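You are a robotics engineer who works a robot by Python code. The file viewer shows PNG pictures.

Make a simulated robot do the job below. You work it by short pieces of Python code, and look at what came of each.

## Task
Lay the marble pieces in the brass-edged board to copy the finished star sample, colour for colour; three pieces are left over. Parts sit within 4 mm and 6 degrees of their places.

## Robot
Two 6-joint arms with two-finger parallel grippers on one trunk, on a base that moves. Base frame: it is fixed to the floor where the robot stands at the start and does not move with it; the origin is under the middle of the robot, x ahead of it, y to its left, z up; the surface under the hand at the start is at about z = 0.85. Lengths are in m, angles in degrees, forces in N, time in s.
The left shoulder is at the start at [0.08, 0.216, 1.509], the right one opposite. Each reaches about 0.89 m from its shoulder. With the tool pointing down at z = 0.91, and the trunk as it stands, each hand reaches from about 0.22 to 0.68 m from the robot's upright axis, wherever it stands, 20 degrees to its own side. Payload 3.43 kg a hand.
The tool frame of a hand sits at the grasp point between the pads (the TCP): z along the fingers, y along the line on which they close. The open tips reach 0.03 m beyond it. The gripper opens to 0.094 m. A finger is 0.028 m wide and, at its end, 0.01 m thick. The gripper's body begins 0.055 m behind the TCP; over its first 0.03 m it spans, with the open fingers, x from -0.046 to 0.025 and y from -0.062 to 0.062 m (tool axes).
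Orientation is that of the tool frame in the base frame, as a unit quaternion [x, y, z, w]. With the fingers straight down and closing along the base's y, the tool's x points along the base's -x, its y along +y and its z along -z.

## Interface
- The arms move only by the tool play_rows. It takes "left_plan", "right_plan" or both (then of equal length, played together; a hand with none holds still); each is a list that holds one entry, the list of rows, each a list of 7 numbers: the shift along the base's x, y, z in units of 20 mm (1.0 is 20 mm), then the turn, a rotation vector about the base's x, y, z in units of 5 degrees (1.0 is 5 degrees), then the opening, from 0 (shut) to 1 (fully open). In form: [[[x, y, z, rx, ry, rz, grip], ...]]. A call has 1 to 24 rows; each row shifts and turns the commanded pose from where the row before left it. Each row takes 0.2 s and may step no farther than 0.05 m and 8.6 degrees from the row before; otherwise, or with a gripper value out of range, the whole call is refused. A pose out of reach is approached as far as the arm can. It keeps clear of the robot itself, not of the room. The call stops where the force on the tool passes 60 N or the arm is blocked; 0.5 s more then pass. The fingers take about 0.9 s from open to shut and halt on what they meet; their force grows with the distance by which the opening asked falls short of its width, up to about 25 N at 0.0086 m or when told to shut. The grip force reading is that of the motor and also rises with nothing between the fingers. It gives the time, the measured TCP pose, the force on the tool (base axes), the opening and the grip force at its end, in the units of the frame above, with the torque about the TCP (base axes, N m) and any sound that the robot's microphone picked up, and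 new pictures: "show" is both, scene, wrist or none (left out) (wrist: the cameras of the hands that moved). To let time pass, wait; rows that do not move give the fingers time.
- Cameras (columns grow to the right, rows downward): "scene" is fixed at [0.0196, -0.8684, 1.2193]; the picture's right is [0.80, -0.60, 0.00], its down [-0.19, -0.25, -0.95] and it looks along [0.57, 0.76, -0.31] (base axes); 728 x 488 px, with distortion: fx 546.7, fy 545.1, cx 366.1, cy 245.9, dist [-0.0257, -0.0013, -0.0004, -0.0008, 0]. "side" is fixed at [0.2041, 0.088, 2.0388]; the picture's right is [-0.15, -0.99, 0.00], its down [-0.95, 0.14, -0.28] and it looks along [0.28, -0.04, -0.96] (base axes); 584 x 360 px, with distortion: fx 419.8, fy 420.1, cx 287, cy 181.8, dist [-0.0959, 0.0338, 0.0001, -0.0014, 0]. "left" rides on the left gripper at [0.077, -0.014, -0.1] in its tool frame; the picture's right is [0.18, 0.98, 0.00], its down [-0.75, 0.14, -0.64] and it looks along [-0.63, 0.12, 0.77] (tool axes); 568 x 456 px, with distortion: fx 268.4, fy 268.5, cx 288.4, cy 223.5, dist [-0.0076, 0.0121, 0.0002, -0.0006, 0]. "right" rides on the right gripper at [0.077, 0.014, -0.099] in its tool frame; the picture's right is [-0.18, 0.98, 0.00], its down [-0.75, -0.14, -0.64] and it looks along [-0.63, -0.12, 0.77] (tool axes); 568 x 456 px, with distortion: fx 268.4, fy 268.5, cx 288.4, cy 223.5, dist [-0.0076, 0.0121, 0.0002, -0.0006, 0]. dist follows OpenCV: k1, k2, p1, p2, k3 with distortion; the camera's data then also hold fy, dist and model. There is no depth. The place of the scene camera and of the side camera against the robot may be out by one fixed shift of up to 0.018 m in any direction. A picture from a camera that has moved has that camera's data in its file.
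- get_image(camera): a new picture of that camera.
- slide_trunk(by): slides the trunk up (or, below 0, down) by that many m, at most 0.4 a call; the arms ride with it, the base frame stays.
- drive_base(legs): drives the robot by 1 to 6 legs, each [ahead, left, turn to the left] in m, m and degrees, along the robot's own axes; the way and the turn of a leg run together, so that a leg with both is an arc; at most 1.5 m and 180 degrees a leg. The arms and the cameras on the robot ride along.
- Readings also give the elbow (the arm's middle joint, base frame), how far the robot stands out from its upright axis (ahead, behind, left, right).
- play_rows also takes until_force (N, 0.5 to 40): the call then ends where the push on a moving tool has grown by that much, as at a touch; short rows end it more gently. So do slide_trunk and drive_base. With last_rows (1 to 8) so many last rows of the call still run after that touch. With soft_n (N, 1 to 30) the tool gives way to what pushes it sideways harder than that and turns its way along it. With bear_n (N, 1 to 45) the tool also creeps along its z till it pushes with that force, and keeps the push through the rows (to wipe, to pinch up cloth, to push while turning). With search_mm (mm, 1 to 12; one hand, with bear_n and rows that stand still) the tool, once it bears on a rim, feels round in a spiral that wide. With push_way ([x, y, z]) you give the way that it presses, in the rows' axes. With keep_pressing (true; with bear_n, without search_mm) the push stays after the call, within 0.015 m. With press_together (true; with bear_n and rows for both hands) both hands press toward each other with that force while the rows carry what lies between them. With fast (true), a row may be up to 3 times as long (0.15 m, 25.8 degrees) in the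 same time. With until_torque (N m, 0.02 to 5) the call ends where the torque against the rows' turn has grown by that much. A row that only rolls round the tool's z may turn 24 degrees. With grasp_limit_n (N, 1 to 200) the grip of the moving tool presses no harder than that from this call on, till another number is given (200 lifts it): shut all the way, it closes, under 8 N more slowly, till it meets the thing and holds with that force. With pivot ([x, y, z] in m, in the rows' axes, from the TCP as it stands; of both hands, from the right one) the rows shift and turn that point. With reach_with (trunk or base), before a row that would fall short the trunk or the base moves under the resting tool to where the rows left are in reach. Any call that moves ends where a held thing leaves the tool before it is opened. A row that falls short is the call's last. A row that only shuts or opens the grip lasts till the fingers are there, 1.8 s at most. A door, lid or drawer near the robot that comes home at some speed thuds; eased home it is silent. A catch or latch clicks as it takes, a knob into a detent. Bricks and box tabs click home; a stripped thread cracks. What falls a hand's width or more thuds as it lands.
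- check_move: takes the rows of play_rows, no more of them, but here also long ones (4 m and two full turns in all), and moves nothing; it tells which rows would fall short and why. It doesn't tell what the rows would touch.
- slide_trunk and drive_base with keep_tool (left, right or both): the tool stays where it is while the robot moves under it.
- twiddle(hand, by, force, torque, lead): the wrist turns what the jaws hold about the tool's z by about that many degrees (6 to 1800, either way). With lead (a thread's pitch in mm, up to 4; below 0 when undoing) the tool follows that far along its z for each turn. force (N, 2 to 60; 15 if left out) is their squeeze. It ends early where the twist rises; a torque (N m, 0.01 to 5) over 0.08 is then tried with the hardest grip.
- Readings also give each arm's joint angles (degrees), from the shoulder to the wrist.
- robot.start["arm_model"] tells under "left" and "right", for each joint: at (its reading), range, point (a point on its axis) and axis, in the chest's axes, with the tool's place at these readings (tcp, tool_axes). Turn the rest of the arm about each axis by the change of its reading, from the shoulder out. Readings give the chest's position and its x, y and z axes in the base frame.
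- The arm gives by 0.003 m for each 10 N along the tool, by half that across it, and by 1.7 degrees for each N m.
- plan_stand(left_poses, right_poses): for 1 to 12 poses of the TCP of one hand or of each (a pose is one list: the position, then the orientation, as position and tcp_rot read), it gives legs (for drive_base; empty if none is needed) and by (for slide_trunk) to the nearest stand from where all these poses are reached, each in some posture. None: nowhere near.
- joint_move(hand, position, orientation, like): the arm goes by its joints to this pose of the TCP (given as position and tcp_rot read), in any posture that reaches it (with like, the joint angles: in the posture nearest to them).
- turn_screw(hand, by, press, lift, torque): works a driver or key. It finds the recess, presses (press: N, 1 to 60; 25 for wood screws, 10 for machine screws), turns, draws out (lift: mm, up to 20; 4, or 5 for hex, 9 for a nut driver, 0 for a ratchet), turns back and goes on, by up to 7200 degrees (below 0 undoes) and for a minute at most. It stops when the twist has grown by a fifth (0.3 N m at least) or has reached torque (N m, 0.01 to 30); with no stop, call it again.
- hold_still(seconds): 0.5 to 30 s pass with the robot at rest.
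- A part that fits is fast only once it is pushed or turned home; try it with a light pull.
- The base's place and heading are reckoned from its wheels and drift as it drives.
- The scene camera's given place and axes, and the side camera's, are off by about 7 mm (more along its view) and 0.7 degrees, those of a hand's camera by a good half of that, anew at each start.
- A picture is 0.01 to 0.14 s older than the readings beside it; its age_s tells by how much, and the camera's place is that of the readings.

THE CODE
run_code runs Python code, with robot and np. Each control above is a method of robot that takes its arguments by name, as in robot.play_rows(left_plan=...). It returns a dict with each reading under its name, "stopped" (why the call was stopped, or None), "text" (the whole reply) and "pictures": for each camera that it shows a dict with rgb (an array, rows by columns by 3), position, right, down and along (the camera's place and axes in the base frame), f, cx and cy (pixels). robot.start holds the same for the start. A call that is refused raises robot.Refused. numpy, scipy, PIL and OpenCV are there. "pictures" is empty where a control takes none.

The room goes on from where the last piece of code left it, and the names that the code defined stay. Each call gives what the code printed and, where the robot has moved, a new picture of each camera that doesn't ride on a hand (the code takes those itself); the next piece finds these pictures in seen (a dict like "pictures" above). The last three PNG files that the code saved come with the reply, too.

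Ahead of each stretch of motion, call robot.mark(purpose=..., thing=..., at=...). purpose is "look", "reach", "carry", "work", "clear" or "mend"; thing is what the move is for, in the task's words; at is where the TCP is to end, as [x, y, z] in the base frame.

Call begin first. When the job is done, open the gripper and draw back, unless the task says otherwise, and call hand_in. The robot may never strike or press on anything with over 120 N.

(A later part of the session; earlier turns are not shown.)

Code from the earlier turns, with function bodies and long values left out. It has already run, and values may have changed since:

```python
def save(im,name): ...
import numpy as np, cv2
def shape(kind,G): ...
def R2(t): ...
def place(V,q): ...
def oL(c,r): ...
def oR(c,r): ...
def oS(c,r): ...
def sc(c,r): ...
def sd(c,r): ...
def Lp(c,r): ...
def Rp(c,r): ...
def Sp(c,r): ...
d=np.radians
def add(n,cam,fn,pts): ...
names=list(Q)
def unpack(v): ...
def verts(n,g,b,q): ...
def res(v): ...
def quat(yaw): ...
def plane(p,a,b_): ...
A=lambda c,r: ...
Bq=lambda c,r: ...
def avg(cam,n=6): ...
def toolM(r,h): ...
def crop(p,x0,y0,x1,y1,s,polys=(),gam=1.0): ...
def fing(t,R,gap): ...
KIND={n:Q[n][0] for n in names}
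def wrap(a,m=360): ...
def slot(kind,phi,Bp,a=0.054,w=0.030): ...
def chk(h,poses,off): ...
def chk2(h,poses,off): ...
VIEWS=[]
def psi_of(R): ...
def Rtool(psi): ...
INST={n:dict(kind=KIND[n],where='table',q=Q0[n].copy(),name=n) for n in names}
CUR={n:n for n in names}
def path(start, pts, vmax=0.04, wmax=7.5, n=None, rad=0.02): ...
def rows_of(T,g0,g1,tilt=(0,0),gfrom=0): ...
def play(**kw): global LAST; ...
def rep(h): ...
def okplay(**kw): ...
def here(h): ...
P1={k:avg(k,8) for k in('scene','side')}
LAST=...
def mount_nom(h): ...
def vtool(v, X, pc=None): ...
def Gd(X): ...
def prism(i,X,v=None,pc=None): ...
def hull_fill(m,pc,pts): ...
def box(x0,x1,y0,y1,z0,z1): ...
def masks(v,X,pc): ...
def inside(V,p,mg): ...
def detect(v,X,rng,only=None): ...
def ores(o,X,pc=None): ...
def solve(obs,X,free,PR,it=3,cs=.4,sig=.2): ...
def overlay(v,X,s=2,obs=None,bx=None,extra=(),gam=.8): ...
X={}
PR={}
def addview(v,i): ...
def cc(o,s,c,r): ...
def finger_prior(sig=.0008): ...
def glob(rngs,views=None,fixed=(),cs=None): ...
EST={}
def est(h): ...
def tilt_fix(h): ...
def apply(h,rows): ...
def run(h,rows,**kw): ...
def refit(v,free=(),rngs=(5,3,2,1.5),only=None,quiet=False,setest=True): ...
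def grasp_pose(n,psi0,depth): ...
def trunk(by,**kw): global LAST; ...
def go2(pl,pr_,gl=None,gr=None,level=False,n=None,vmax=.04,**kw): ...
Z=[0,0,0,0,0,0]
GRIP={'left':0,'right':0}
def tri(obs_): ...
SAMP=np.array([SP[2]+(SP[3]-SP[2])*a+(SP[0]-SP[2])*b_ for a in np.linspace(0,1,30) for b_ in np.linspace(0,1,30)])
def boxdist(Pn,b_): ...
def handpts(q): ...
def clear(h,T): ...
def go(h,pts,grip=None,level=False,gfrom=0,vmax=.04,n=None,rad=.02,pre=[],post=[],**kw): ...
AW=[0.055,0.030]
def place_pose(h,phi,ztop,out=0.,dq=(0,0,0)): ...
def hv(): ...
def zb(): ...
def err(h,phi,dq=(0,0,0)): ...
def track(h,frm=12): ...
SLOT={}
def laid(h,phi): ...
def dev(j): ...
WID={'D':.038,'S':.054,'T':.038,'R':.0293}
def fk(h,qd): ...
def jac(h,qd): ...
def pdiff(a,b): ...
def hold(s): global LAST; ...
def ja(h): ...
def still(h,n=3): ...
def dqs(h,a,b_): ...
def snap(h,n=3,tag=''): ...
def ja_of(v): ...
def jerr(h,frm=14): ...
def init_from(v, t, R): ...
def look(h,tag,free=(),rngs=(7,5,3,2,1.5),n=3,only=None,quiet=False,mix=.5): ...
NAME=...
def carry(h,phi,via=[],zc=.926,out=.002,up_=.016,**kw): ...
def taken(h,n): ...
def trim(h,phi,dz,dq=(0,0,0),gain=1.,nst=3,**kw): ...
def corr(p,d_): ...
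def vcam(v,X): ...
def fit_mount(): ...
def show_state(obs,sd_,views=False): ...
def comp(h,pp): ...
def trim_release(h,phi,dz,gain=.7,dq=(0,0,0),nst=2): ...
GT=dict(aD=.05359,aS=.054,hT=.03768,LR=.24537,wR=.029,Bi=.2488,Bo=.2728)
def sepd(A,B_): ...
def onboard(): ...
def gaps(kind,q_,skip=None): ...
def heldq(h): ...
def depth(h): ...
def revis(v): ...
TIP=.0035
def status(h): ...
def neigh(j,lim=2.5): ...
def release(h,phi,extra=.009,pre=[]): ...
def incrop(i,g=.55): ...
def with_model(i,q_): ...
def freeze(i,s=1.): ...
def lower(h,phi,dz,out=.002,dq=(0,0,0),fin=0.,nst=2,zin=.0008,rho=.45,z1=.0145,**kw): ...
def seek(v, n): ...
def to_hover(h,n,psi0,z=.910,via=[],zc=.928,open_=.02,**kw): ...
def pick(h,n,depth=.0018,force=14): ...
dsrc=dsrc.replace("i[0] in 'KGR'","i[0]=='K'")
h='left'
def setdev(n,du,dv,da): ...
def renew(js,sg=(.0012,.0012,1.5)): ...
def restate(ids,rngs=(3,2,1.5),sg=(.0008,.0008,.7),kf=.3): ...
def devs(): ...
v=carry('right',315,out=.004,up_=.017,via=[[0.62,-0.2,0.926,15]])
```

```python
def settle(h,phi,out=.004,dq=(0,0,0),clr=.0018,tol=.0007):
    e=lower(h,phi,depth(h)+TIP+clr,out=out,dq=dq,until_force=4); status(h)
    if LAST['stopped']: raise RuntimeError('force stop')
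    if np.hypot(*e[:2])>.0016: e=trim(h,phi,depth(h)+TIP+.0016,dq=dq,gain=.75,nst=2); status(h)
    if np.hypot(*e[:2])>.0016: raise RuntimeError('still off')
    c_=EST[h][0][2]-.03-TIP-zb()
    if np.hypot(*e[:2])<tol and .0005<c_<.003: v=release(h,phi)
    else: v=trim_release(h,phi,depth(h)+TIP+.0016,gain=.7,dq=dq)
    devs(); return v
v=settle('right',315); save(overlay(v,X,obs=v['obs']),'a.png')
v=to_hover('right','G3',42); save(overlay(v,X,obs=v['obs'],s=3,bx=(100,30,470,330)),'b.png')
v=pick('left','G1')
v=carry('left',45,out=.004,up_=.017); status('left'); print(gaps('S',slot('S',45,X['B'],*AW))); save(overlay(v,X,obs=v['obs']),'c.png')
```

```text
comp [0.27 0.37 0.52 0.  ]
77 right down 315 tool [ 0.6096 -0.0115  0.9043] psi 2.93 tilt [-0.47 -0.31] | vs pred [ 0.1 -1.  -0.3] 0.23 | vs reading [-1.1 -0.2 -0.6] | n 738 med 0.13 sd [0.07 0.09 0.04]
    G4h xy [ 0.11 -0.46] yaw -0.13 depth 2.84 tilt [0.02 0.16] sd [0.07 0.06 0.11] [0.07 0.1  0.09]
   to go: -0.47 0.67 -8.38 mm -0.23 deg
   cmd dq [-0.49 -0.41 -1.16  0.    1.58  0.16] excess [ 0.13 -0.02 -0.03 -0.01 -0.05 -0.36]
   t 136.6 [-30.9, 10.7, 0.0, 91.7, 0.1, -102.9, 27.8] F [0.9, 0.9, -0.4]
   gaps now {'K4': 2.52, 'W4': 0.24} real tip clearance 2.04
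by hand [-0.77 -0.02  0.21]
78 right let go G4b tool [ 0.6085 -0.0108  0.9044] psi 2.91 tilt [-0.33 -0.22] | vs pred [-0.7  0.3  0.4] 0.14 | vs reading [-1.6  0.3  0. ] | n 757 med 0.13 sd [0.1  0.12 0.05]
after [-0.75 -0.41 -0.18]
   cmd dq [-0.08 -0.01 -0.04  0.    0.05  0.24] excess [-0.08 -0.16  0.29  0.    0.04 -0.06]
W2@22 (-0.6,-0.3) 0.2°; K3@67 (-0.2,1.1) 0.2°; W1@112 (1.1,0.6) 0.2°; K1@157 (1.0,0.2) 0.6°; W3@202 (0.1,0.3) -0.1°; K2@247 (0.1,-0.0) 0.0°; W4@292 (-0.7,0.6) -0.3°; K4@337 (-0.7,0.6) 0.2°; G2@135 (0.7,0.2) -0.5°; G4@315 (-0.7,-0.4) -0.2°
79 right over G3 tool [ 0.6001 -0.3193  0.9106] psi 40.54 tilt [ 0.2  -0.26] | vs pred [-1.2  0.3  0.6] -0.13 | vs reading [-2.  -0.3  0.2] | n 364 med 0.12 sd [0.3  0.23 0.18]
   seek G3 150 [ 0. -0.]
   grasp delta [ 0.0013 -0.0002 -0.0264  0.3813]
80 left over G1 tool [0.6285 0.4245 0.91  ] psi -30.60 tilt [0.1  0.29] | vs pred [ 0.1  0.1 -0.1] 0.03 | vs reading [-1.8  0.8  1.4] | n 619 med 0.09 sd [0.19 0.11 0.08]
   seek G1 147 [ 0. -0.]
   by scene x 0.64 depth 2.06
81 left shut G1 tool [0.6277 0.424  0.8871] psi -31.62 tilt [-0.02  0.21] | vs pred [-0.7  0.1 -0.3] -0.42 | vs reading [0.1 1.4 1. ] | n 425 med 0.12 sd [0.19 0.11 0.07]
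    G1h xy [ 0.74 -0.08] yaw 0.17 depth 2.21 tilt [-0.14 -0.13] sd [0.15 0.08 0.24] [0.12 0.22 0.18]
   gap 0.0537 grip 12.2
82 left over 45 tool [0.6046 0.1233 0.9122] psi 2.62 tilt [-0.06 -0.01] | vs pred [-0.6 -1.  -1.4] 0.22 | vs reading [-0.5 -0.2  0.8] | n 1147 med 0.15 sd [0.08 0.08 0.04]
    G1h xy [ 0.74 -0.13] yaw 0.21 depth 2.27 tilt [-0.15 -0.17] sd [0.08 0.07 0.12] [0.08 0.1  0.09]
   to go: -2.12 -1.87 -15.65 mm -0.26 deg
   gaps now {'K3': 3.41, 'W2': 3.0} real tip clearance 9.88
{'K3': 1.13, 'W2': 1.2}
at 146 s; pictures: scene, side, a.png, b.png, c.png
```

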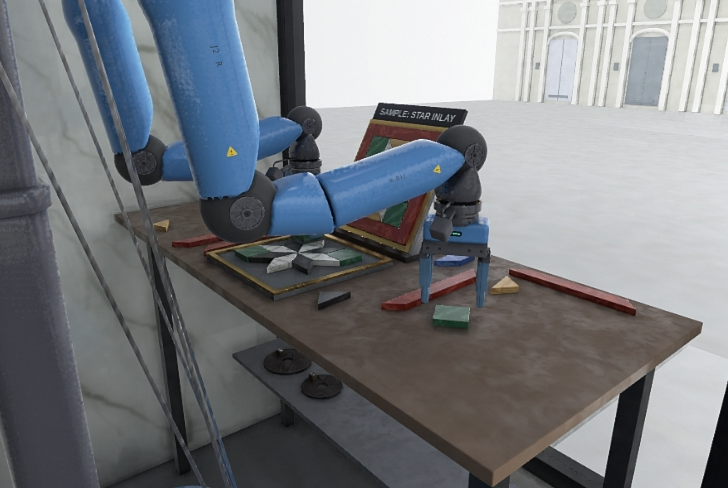

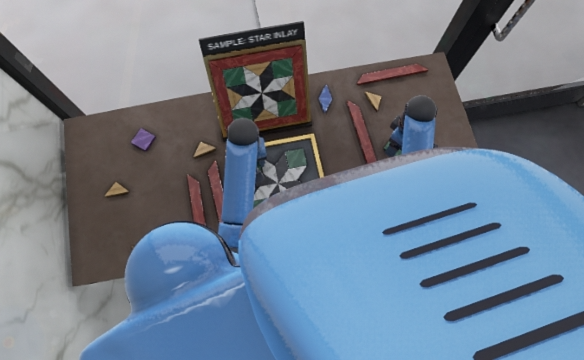

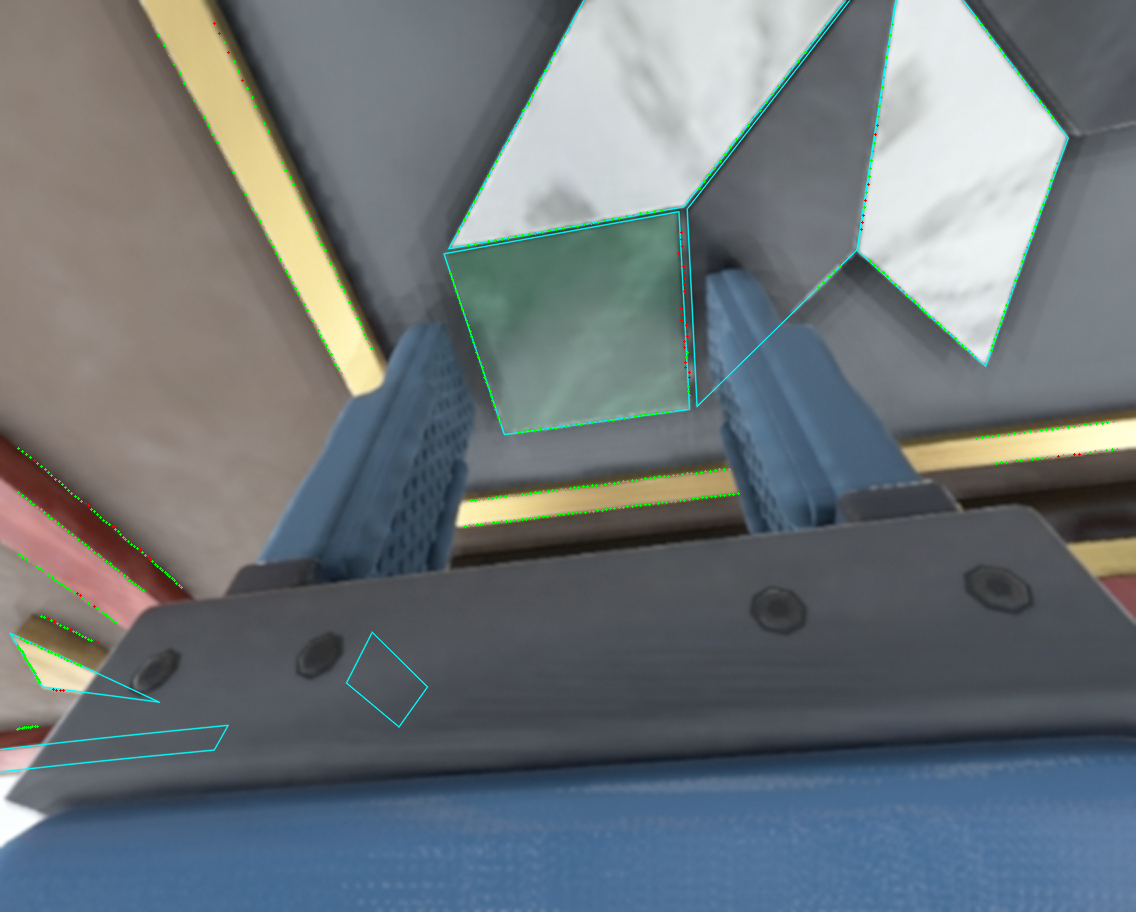

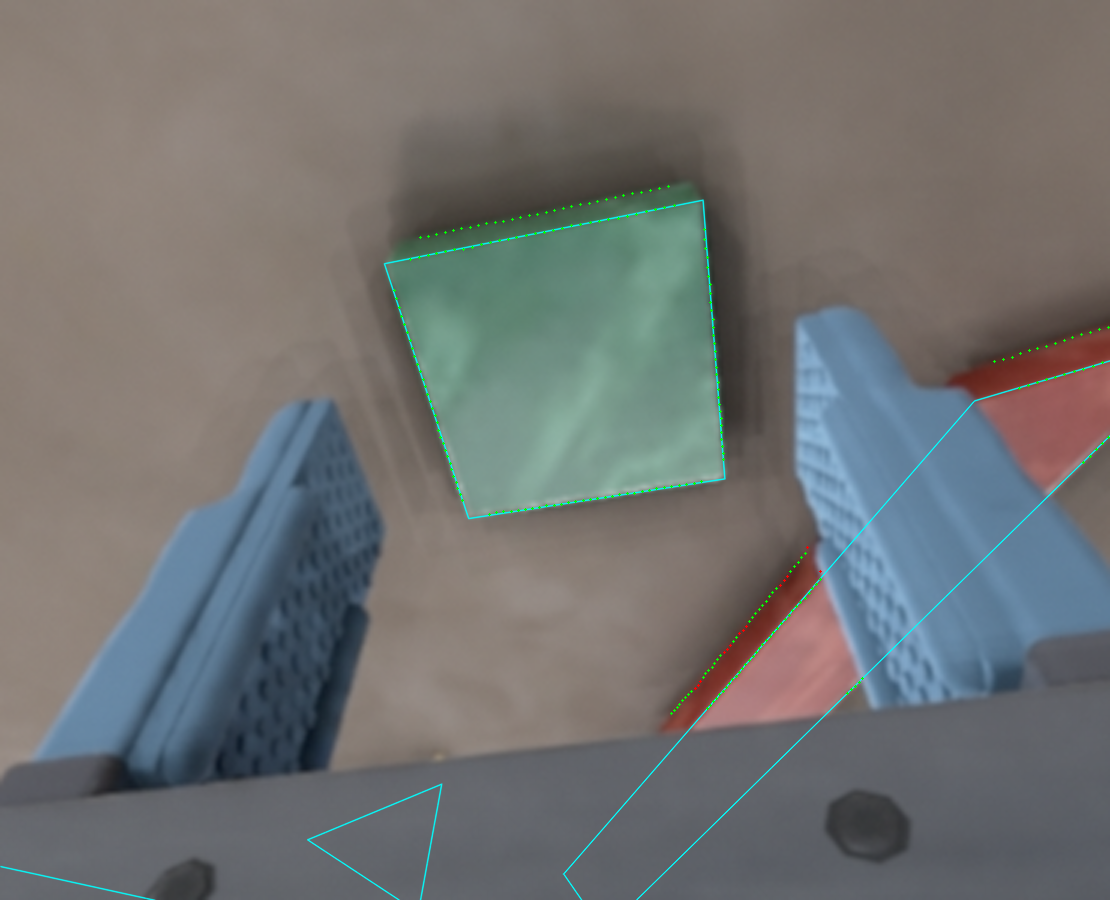

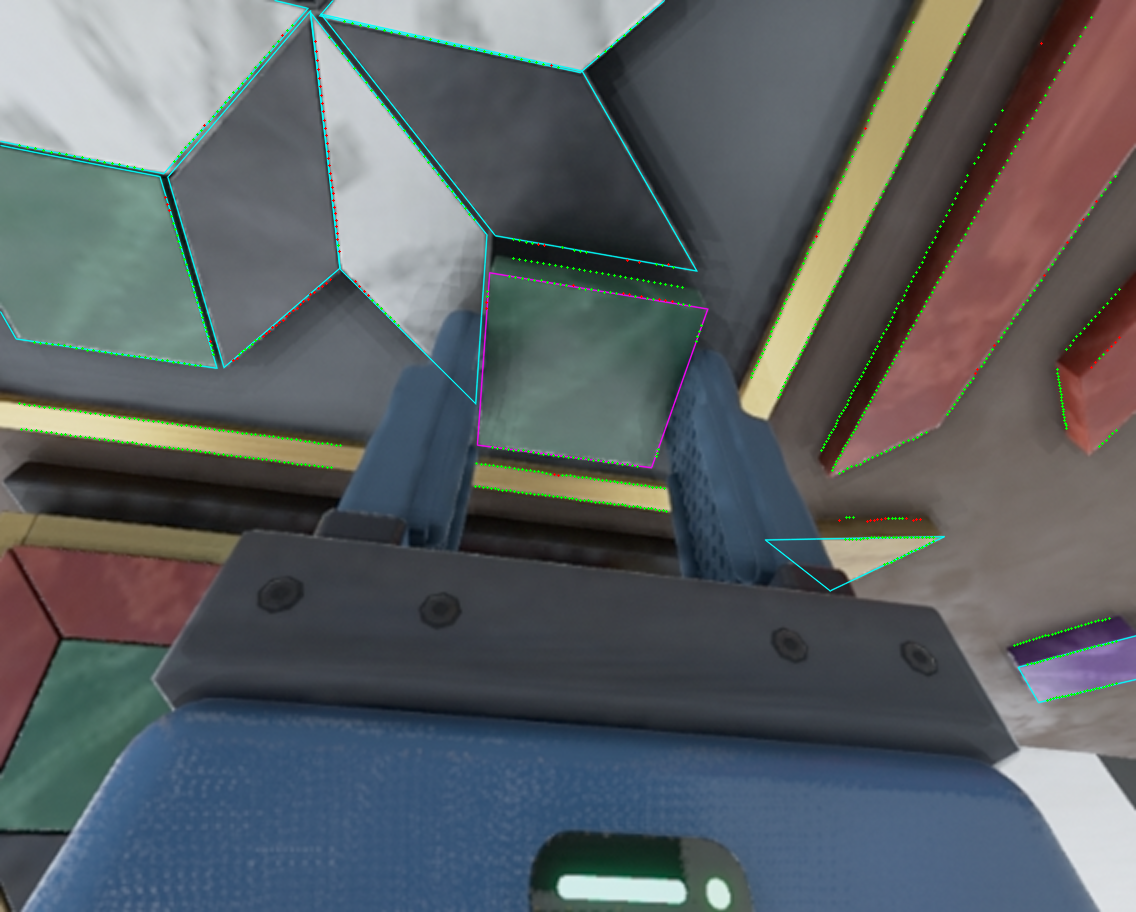

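```python
v=settle('left',45); save(overlay(v,X,obs=v['obs']),'a.png')
v=to_hover('left','T1',-75,via=[[0.63,0.22,0.928,-40]]); save(overlay(v,X,obs=v['obs'],s=3,bx=(100,30,470,330)),'b.png')
v=pick('right','G3')
v=carry('right',225,out=.004,up_=.017); status('right'); print(gaps('S',slot('S',225,X['B'],*AW))); save(overlay(v,X,obs=v['obs']),'c.png')
```

```text
comp [-0.26 -0.46  0.    0.  ]
83 left down 45 tool [0.6032 0.1216 0.9055] psi 2.54 tilt [-0.09  0.02] | vs pred [1.  0.6 1.4] 0.18 | vs reading [ 0.1 -1.2  0.4] | n 1086 med 0.15 sd [0.08 0.08 0.04]
    G1h xy [ 0.72 -0.13] yaw 0.23 depth 2.26 tilt [-0.15 -0.18] sd [0.08 0.07 0.12] [0.07 0.1  0.09]
   to go: -0.68 -0.11 -8.95 mm -0.20 deg
   cmd dq [-0.44 -0.46 -0.94 -0.    1.4   0.19] excess [ 0.11  0.17  0.05 -0.03 -0.25  0.07]
   t 148.2 [-13.0, 1.4, 0.0, 103.4, 0.0, -104.7, 15.7] F [0.0, 1.1, -0.9]
   gaps now {'K3': 1.87, 'W2': 1.36} real tip clearance 3.19
by hand [-0.32  0.   -0.28]
84 left let go G1b tool [0.6023 0.1215 0.904 ] psi 2.07 tilt [-0.05  0.  ] | vs pred [-0.5 -0.  -0.4] -0.34 | vs reading [-1.9 -1.   0.3] | n 1079 med 0.14 sd [0.09 0.09 0.04]
after [-0.04  0.45 -0.46]
   cmd dq [-0.03 -0.09 -0.09  0.    0.19 -0.11] excess [-0.01 -0.1   0.05  0.01  0.09 -0.32]
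W2@22 (-0.3,0.1) 0.2°; K3@67 (-0.2,1.1) 0.2°; W1@112 (1.1,0.6) 0.2°; K1@157 (1.0,0.2) 0.6°; W3@202 (0.1,0.3) -0.1°; K2@247 (0.1,-0.0) 0.0°; W4@292 (-0.7,0.6) -0.3°; K4@337 (-0.7,0.6) 0.2°; G1@45 (-0.0,0.5) -0.5°; G2@135 (0.7,0.2) -0.5°; G4@315 (-0.7,-0.4) -0.2°
85 left over T1 tool [0.6916 0.2641 0.9102] psi -75.39 tilt [-0.6  -0.08] | vs pred [1.1 1.3 0.2] 0.23 | vs reading [-0.3  1.2 -0.2] | n 903 med 0.18 sd [0.16 0.14 0.13]
   seek T1 126 [-0. -0.]
   grasp delta [-0.0012 -0.0011 -0.0261 -0.0648]
86 right over G3 tool [ 0.6005 -0.3192  0.9105] psi 40.51 tilt [ 0.23 -0.27] | vs pred [ 0.4  0.1 -0.1] -0.03 | vs reading [-2.  -0.2  0.1] | n 363 med 0.12 sd [0.3  0.23 0.18]
   seek G3 149 [-0.  0.]
   by scene x -0.03 depth 3.55
87 right shut G3 tool [ 0.6016 -0.3196  0.8856] psi 41.13 tilt [-0.08  0.44] | vs pred [ 0.8 -0.3 -1.6] 0.23 | vs reading [-2.2  0.8 -0.3] | n 220 med 0.12 sd [0.43 0.23 0.33]
    G3h xy [-0.33 -0.49] yaw -0.08 depth 3.22 tilt [-0.08  0.09] sd [0.11 0.06 0.18] [0.12 0.22 0.18]
   gap 0.0536 grip 11.5
88 right over 225 tool [ 0.4745 -0.0203  0.9135] psi 2.46 tilt [ 0.19 -0.34] | vs pred [ 0.4 -0.6  0.9] -0.20 | vs reading [-1.3  0.5  0.3] | n 707 med 0.19 sd [0.09 0.11 0.04]
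    G3h xy [-0.21 -0.49] yaw -0.09 depth 3.23 tilt [-0.09  0.11] sd [0.09 0.07 0.12] [0.08 0.1  0.1 ]
   to go: 2.23 3.53 -17.94 mm 0.20 deg
   gaps now {'W3': 4.92, 'K2': 3.33} real tip clearance 11.21
{'W3': 1.33, 'K2': 1.13}
at 158 s; pictures: scene, side, a.png, b.png, c.png
```

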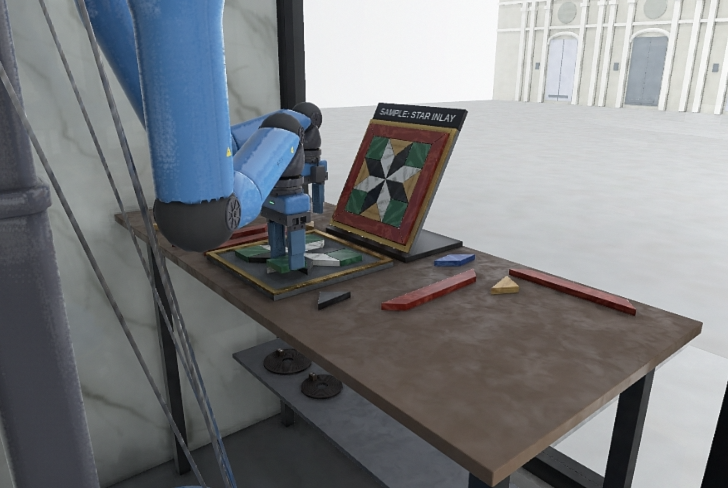

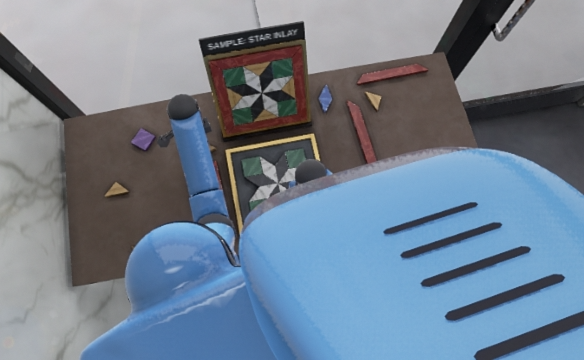

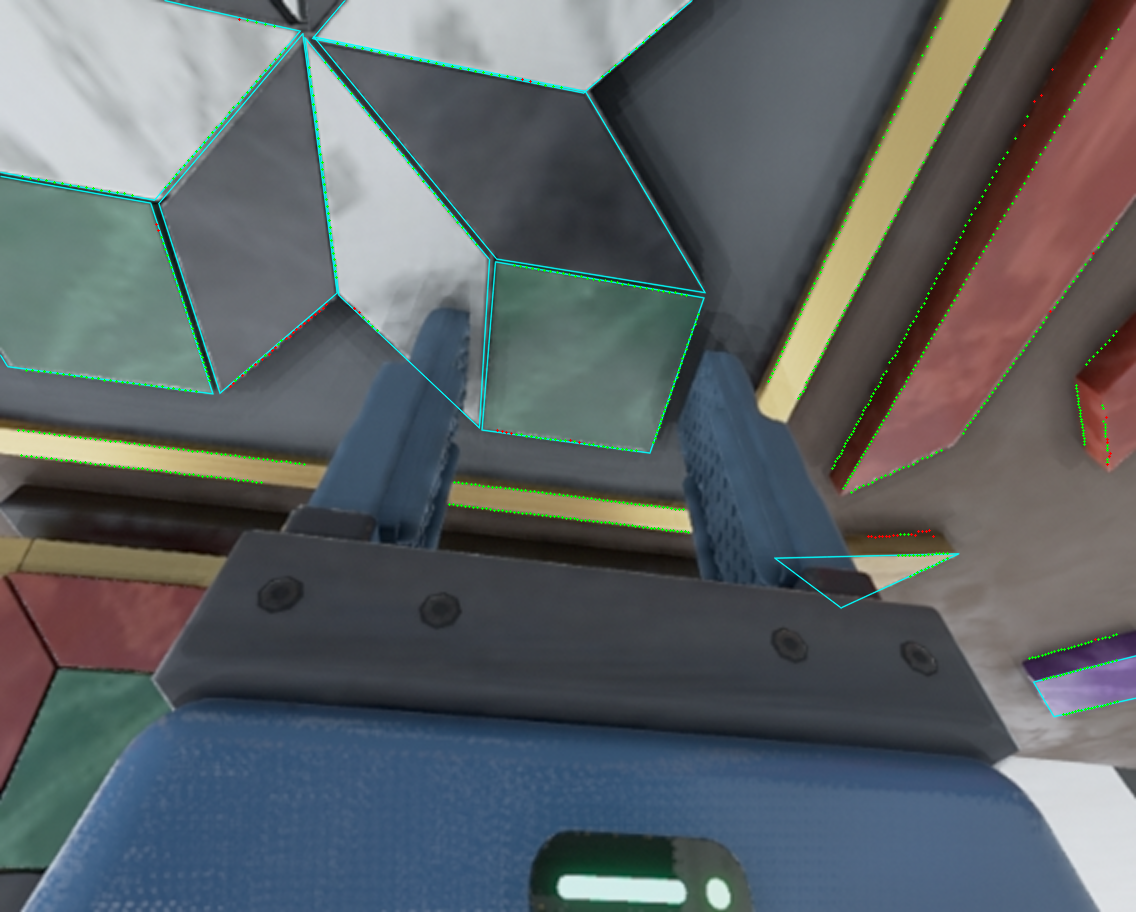

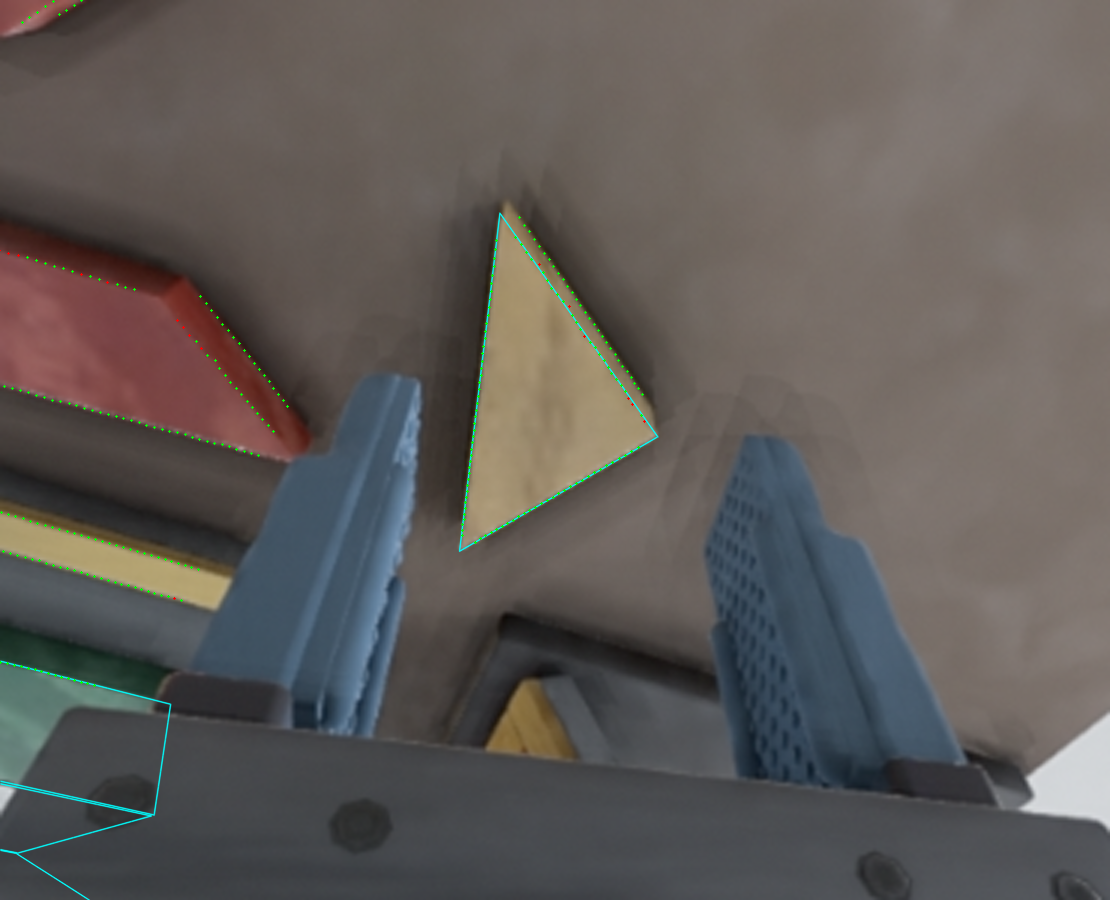

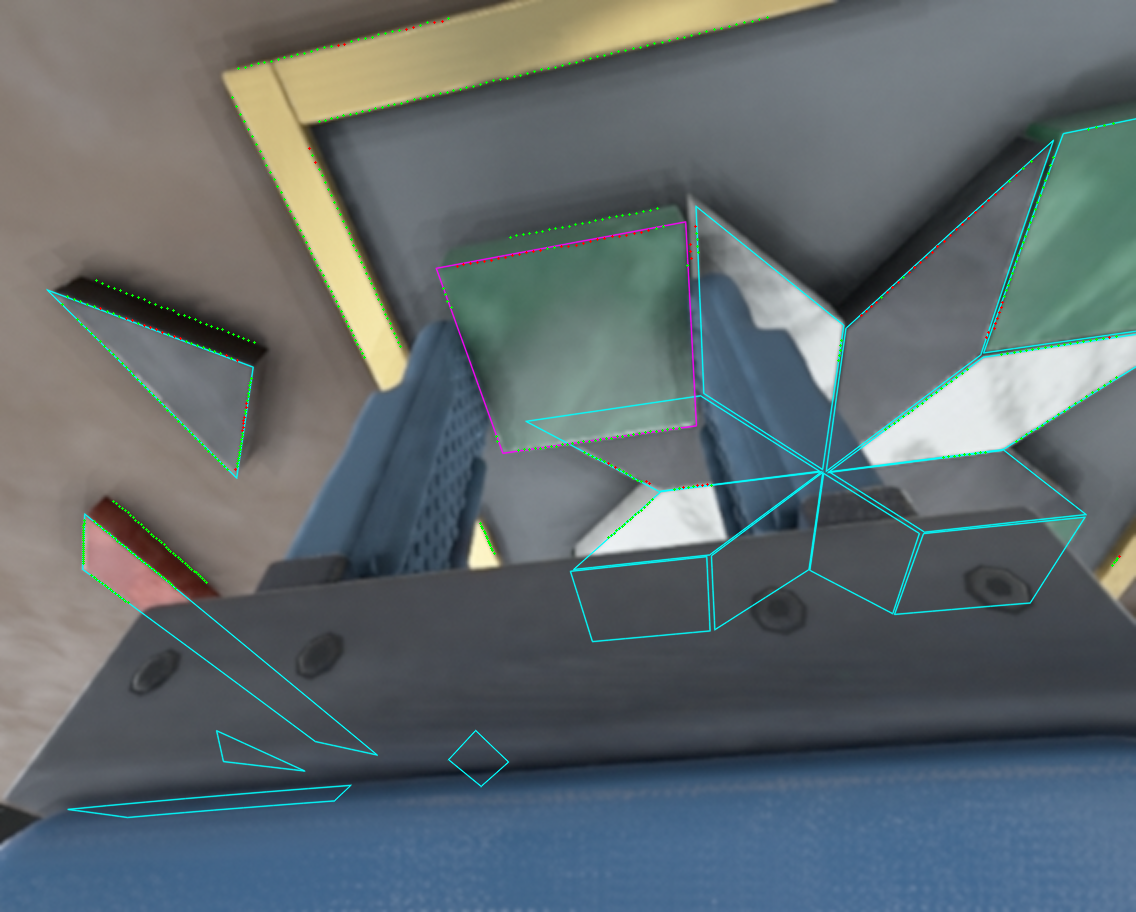

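```python
def finger_room(h,n,psi):
    gp=grasp_pose(n,psi,0); g_=GRIP[h]*.094/2; out={}
    for s_ in(1,-1):
        F=place(np.array([[.015,.006],[-.015,.006],[-.015,-.006],[.015,-.006]])+[0,s_*(g_+.005)],[gp[0],gp[1],d(gp[3])])
        for m in names:
            if m!=n and CUR[m]==m: out[m]=min(out.get(m,1),sepd(F,place(shape(KIND[m],GT),X[m])))
        out['board']=min(out.get('board',1),sepd(F,place(shape('O',GT),X['B'])))
    return {k:round(float(x)*1000,1) for k,x in out.items() if x<.03}
v=settle('right',225); save(overlay(v,X,obs=v['obs']),'a.png')
v=to_hover('right','T4',17); save(overlay(v,X,obs=v['obs'],s=3,bx=(100,30,470,330)),'b.png'); print(finger_room('right','T4',17),finger_room('left','T1',-75))
v=pick('left','T1',depth=.0025); save(overlay(v,X,obs=v['obs'],s=3,bx=(100,30,470,330)),'c.png')
```

```text
comp [ 0.16 -0.26  0.42  0.  ]
89 right down 225 tool [ 0.4768 -0.0162  0.9036] psi 2.51 tilt [ 0.23 -0.35] | vs pred [-0.2  0.8 -0.9] -0.15 | vs reading [-3.1 -0.8 -0.6] | n 698 med 0.17 sd [0.1  0.11 0.04]
    G3h xy [-0.16 -0.52] yaw -0.07 depth 3.19 tilt [-0.09  0.11] sd [0.08 0.06 0.11] [0.07 0.1  0.09]
   to go: -0.04 -0.50 -7.99 mm 0.14 deg
   cmd dq [-0.14  0.42 -2.04  0.    1.62 -0.05] excess [-0.15  0.03 -0.19 -0.03  0.19  0.29]
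   t 160.2 [-43.0, -6.6, 0.0, 111.6, -0.3, -105.2, 40.2] F [0.5, 0.3, -0.3]
   gaps now {'W3': 1.02, 'K2': 0.9} real tip clearance 1.30
by hand [-0.06  0.75 -0.1 ]
90 right let go G3b tool [ 0.4765 -0.0158  0.9036] psi 2.51 tilt [ 0.23 -0.34] | vs pred [-0.2  0.4  0. ] 0.00 | vs reading [-3.2 -0.8 -0.6] | n 684 med 0.17 sd [0.1  0.11 0.04]
after [0.15 0.6  0.2 ]
W2@22 (-0.3,0.1) 0.2°; K3@67 (-0.2,1.1) 0.2°; W1@112 (1.1,0.6) 0.2°; K1@157 (1.0,0.2) 0.6°; W3@202 (-0.1,0.5) -0.1°; K2@247 (0.1,0.1) -0.0°; W4@292 (-0.7,0.6) -0.3°; K4@337 (-0.7,0.6) 0.2°; G1@45 (-0.0,0.5) -0.5°; G2@135 (0.7,0.2) -0.5°; G3@225 (0.1,0.6) 0.2°; G4@315 (-0.7,-0.4) -0.2°
91 right over T4 tool [ 0.7694 -0.2955  0.9107] psi 18.24 tilt [-0.19  0.16] | vs pred [-0.7 -1.   0.7] 0.06 | vs reading [-1.5 -0.9  0.5] | n 623 med 0.23 sd [0.15 0.22 0.16]
   seek T4 129 [1.  1.8]
   grasp delta [ 0.002   0.0008 -0.0266  0.2629]
{'R3': 23.7} {'R1': 15.2}
92 left over T1 tool [0.6916 0.264  0.9105] psi -75.38 tilt [-0.49 -0.09] | vs pred [-0.  -0.1  0.2] 0.01 | vs reading [-0.1  1.1 -0.2] | n 903 med 0.20 sd [0.17 0.14 0.14]
   seek T1 126 [ 0. -0.]
Traceback (most recent call last):
  File "code61", line 12, in <module>
    v=pick('left','T1',depth=.0025); save(overlay(v,X,obs=v['obs'],s=3,bx=(100,30,470,330)),'c.png')
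  File "code56", line 23, in pick
    go(h,[gp+[0,0,.012,0],gp],n=5,rad=.008,level=True,post=[Z+[0]],grasp_limit_n=force)
    ~~^^^^^^^^^^^^^^^^^^^^^^^^^^^^^^^^^^^^^^^^^^^^^^^^^^^^^^^^^^^^^^^^^^^^^^^^^^^^^^^^^
  File "code19", line 28, in go
    if ds<.012 or do<.03: raise RuntimeError('too near: sample %.3f other hand %.3f'%(ds,do))
                          ^^^^^^^^^^^^^^^^^^^^^^^^^^^^^^^^^^^^^^^^^^^^^^^^^^^^^^^^^^^^^^^^^^^
RuntimeError: too near: sample 0.009 other hand 0.421
at 164 s; pictures: scene, side, a.png, b.png
```

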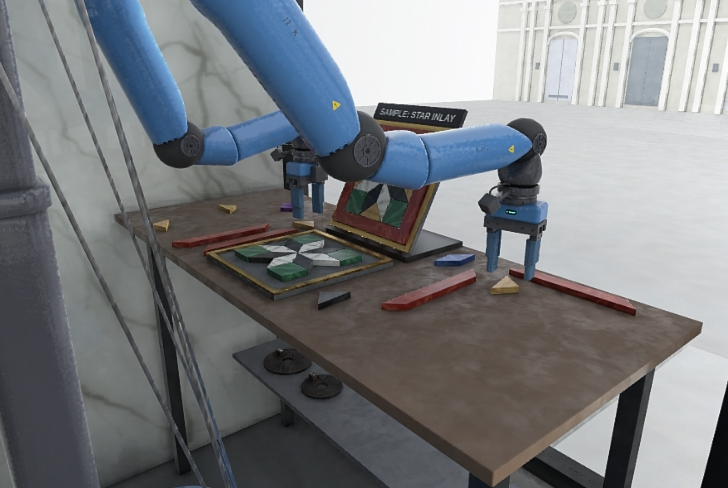

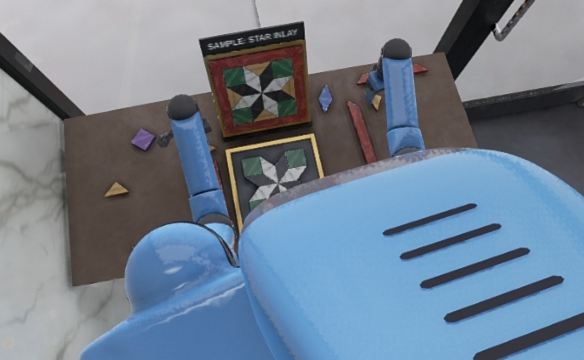

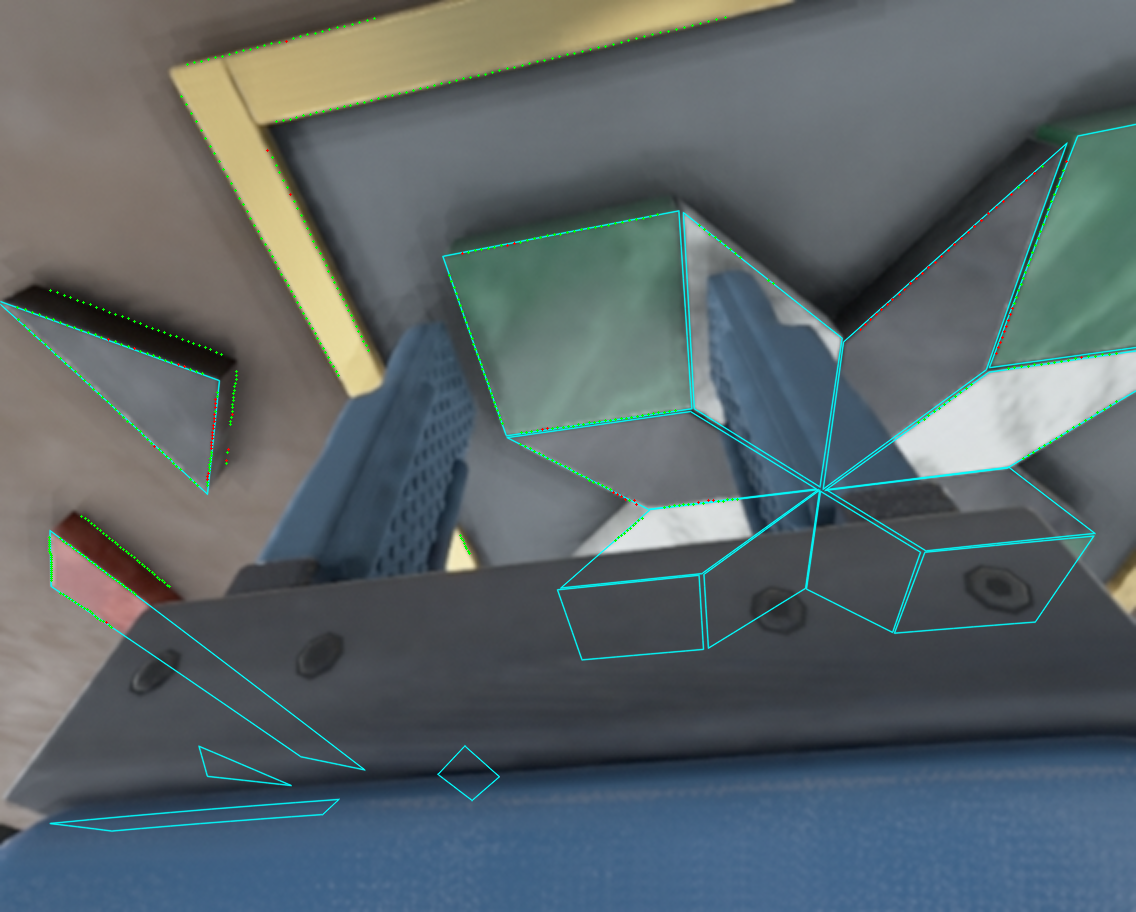

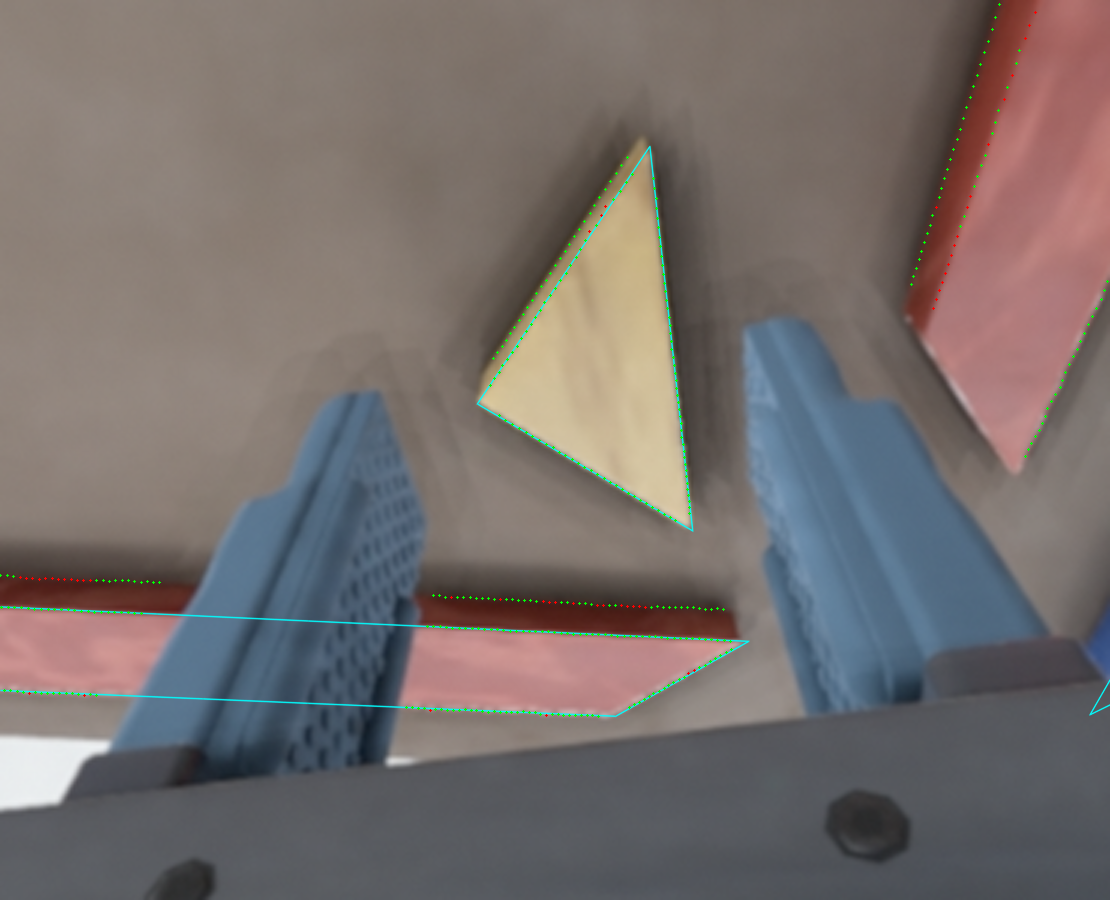

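```python
pc=corr(P1['scene'],X['cam_scene']); v=VIEWS[5]; t,R=vtool(v,X)
def wire(b_):
    c_=box(*b_)@R.T+t; return c_[[0,1,3,2,0,4,5,1,5,7,3,7,6,2,6,4]]
HB2=[(-.015,.015,-.05,.05,-.055,.03),(-.046,.025,-.062,.062,-.09,-.055),(-.055,0,-.042,.042,-.17,-.08),(0,.11,-.05,.05,-.17,-.08),(-.05,.05,-.05,.05,-.26,-.09)]
save(np.hstack([crop(pc,210,20,400,350,3),crop(pc,210,20,400,350,3,[(wire(b_),(255,255,0)) for b_ in HB2[1:3]])]),'a.png')
gp=grasp_pose('T1',-75,.0025); print([round(boxdist((SAMP-gp[:3])@Rtool(gp[3]),b_),3) for b_ in HB2])
```

```text
[np.float64(0.053), np.float64(0.032), np.float64(0.029), np.float64(0.08), np.float64(0.033)]
at 164 s; pictures: a.png
```

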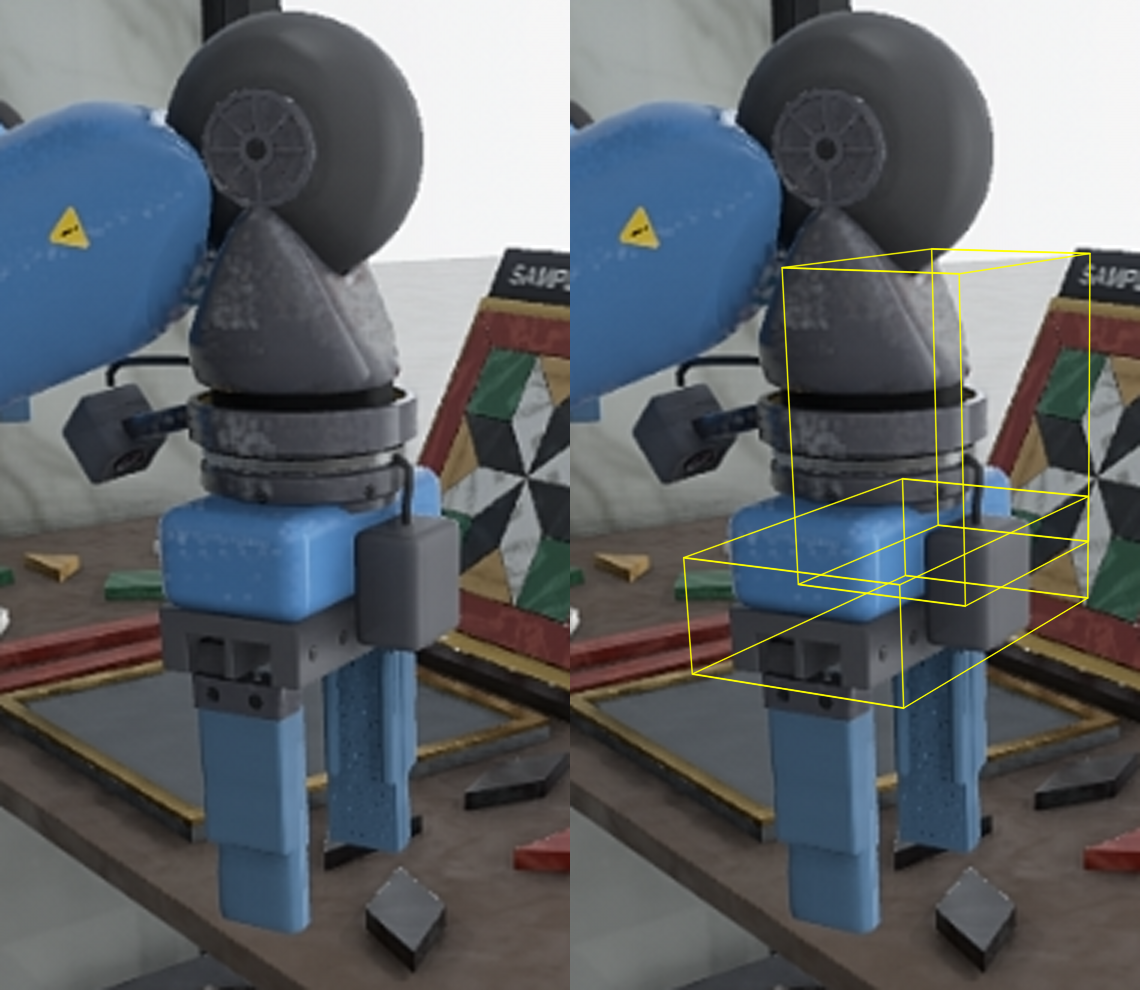

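```python
HB=HB2
v=pick('left','T1',depth=.0025); save(overlay(v,X,obs=v['obs'],s=3,bx=(100,30,470,330)),'b.png')
v=carry('left',270,out=.004,up_=.017,via=[[0.62,0.21,0.926,-55]]); status('left'); print(gaps('T',slot('T',270,X['B'],*AW))); save(overlay(v,X,obs=v['obs']),'c.png')
```

```text
by scene x -0.12 depth 2.62
93 left shut T1 tool [0.6904 0.2627 0.8865] psi -75.81 tilt [0.08 0.03] | vs pred [-0.8 -0.8 -0.2] -0.26 | vs reading [-0.5 -0.2  0.8] | n 690 med 0.20 sd [0.15 0.12 0.12]
    T1h xy [ 0.14 -0.04] yaw 89.68 depth 2.53 tilt [-0.05 -0.07] sd [0.21 0.1  0.35] [0.21 0.24 0.23]
   gap 0.0367 grip 12.5
94 left over 270 tool [ 0.5426 -0.0276  0.9112] psi 3.00 tilt [0.2  0.17] | vs pred [-0.7 -1.4 -2. ] 0.10 | vs reading [-1.2  0.2  0.1] | n 1373 med 0.18 sd [0.05 0.07 0.03]
    T1h xy [ 0.42 -0.12] yaw 89.69 depth 2.60 tilt [-0.04 -0.04] sd [0.09 0.05 0.13] [0.07 0.1  0.1 ]
   to go: 0.27 5.43 -15.04 mm -0.12 deg
   gaps now {'G4': 4.31, 'W4': 4.66, 'G3': 5.01, 'K2': 4.36} real tip clearance 8.95
{'G4': 0.88, 'W4': 0.66, 'G3': 1.47, 'K2': 0.91}
at 170 s; pictures: scene, side, b.png, c.png
```

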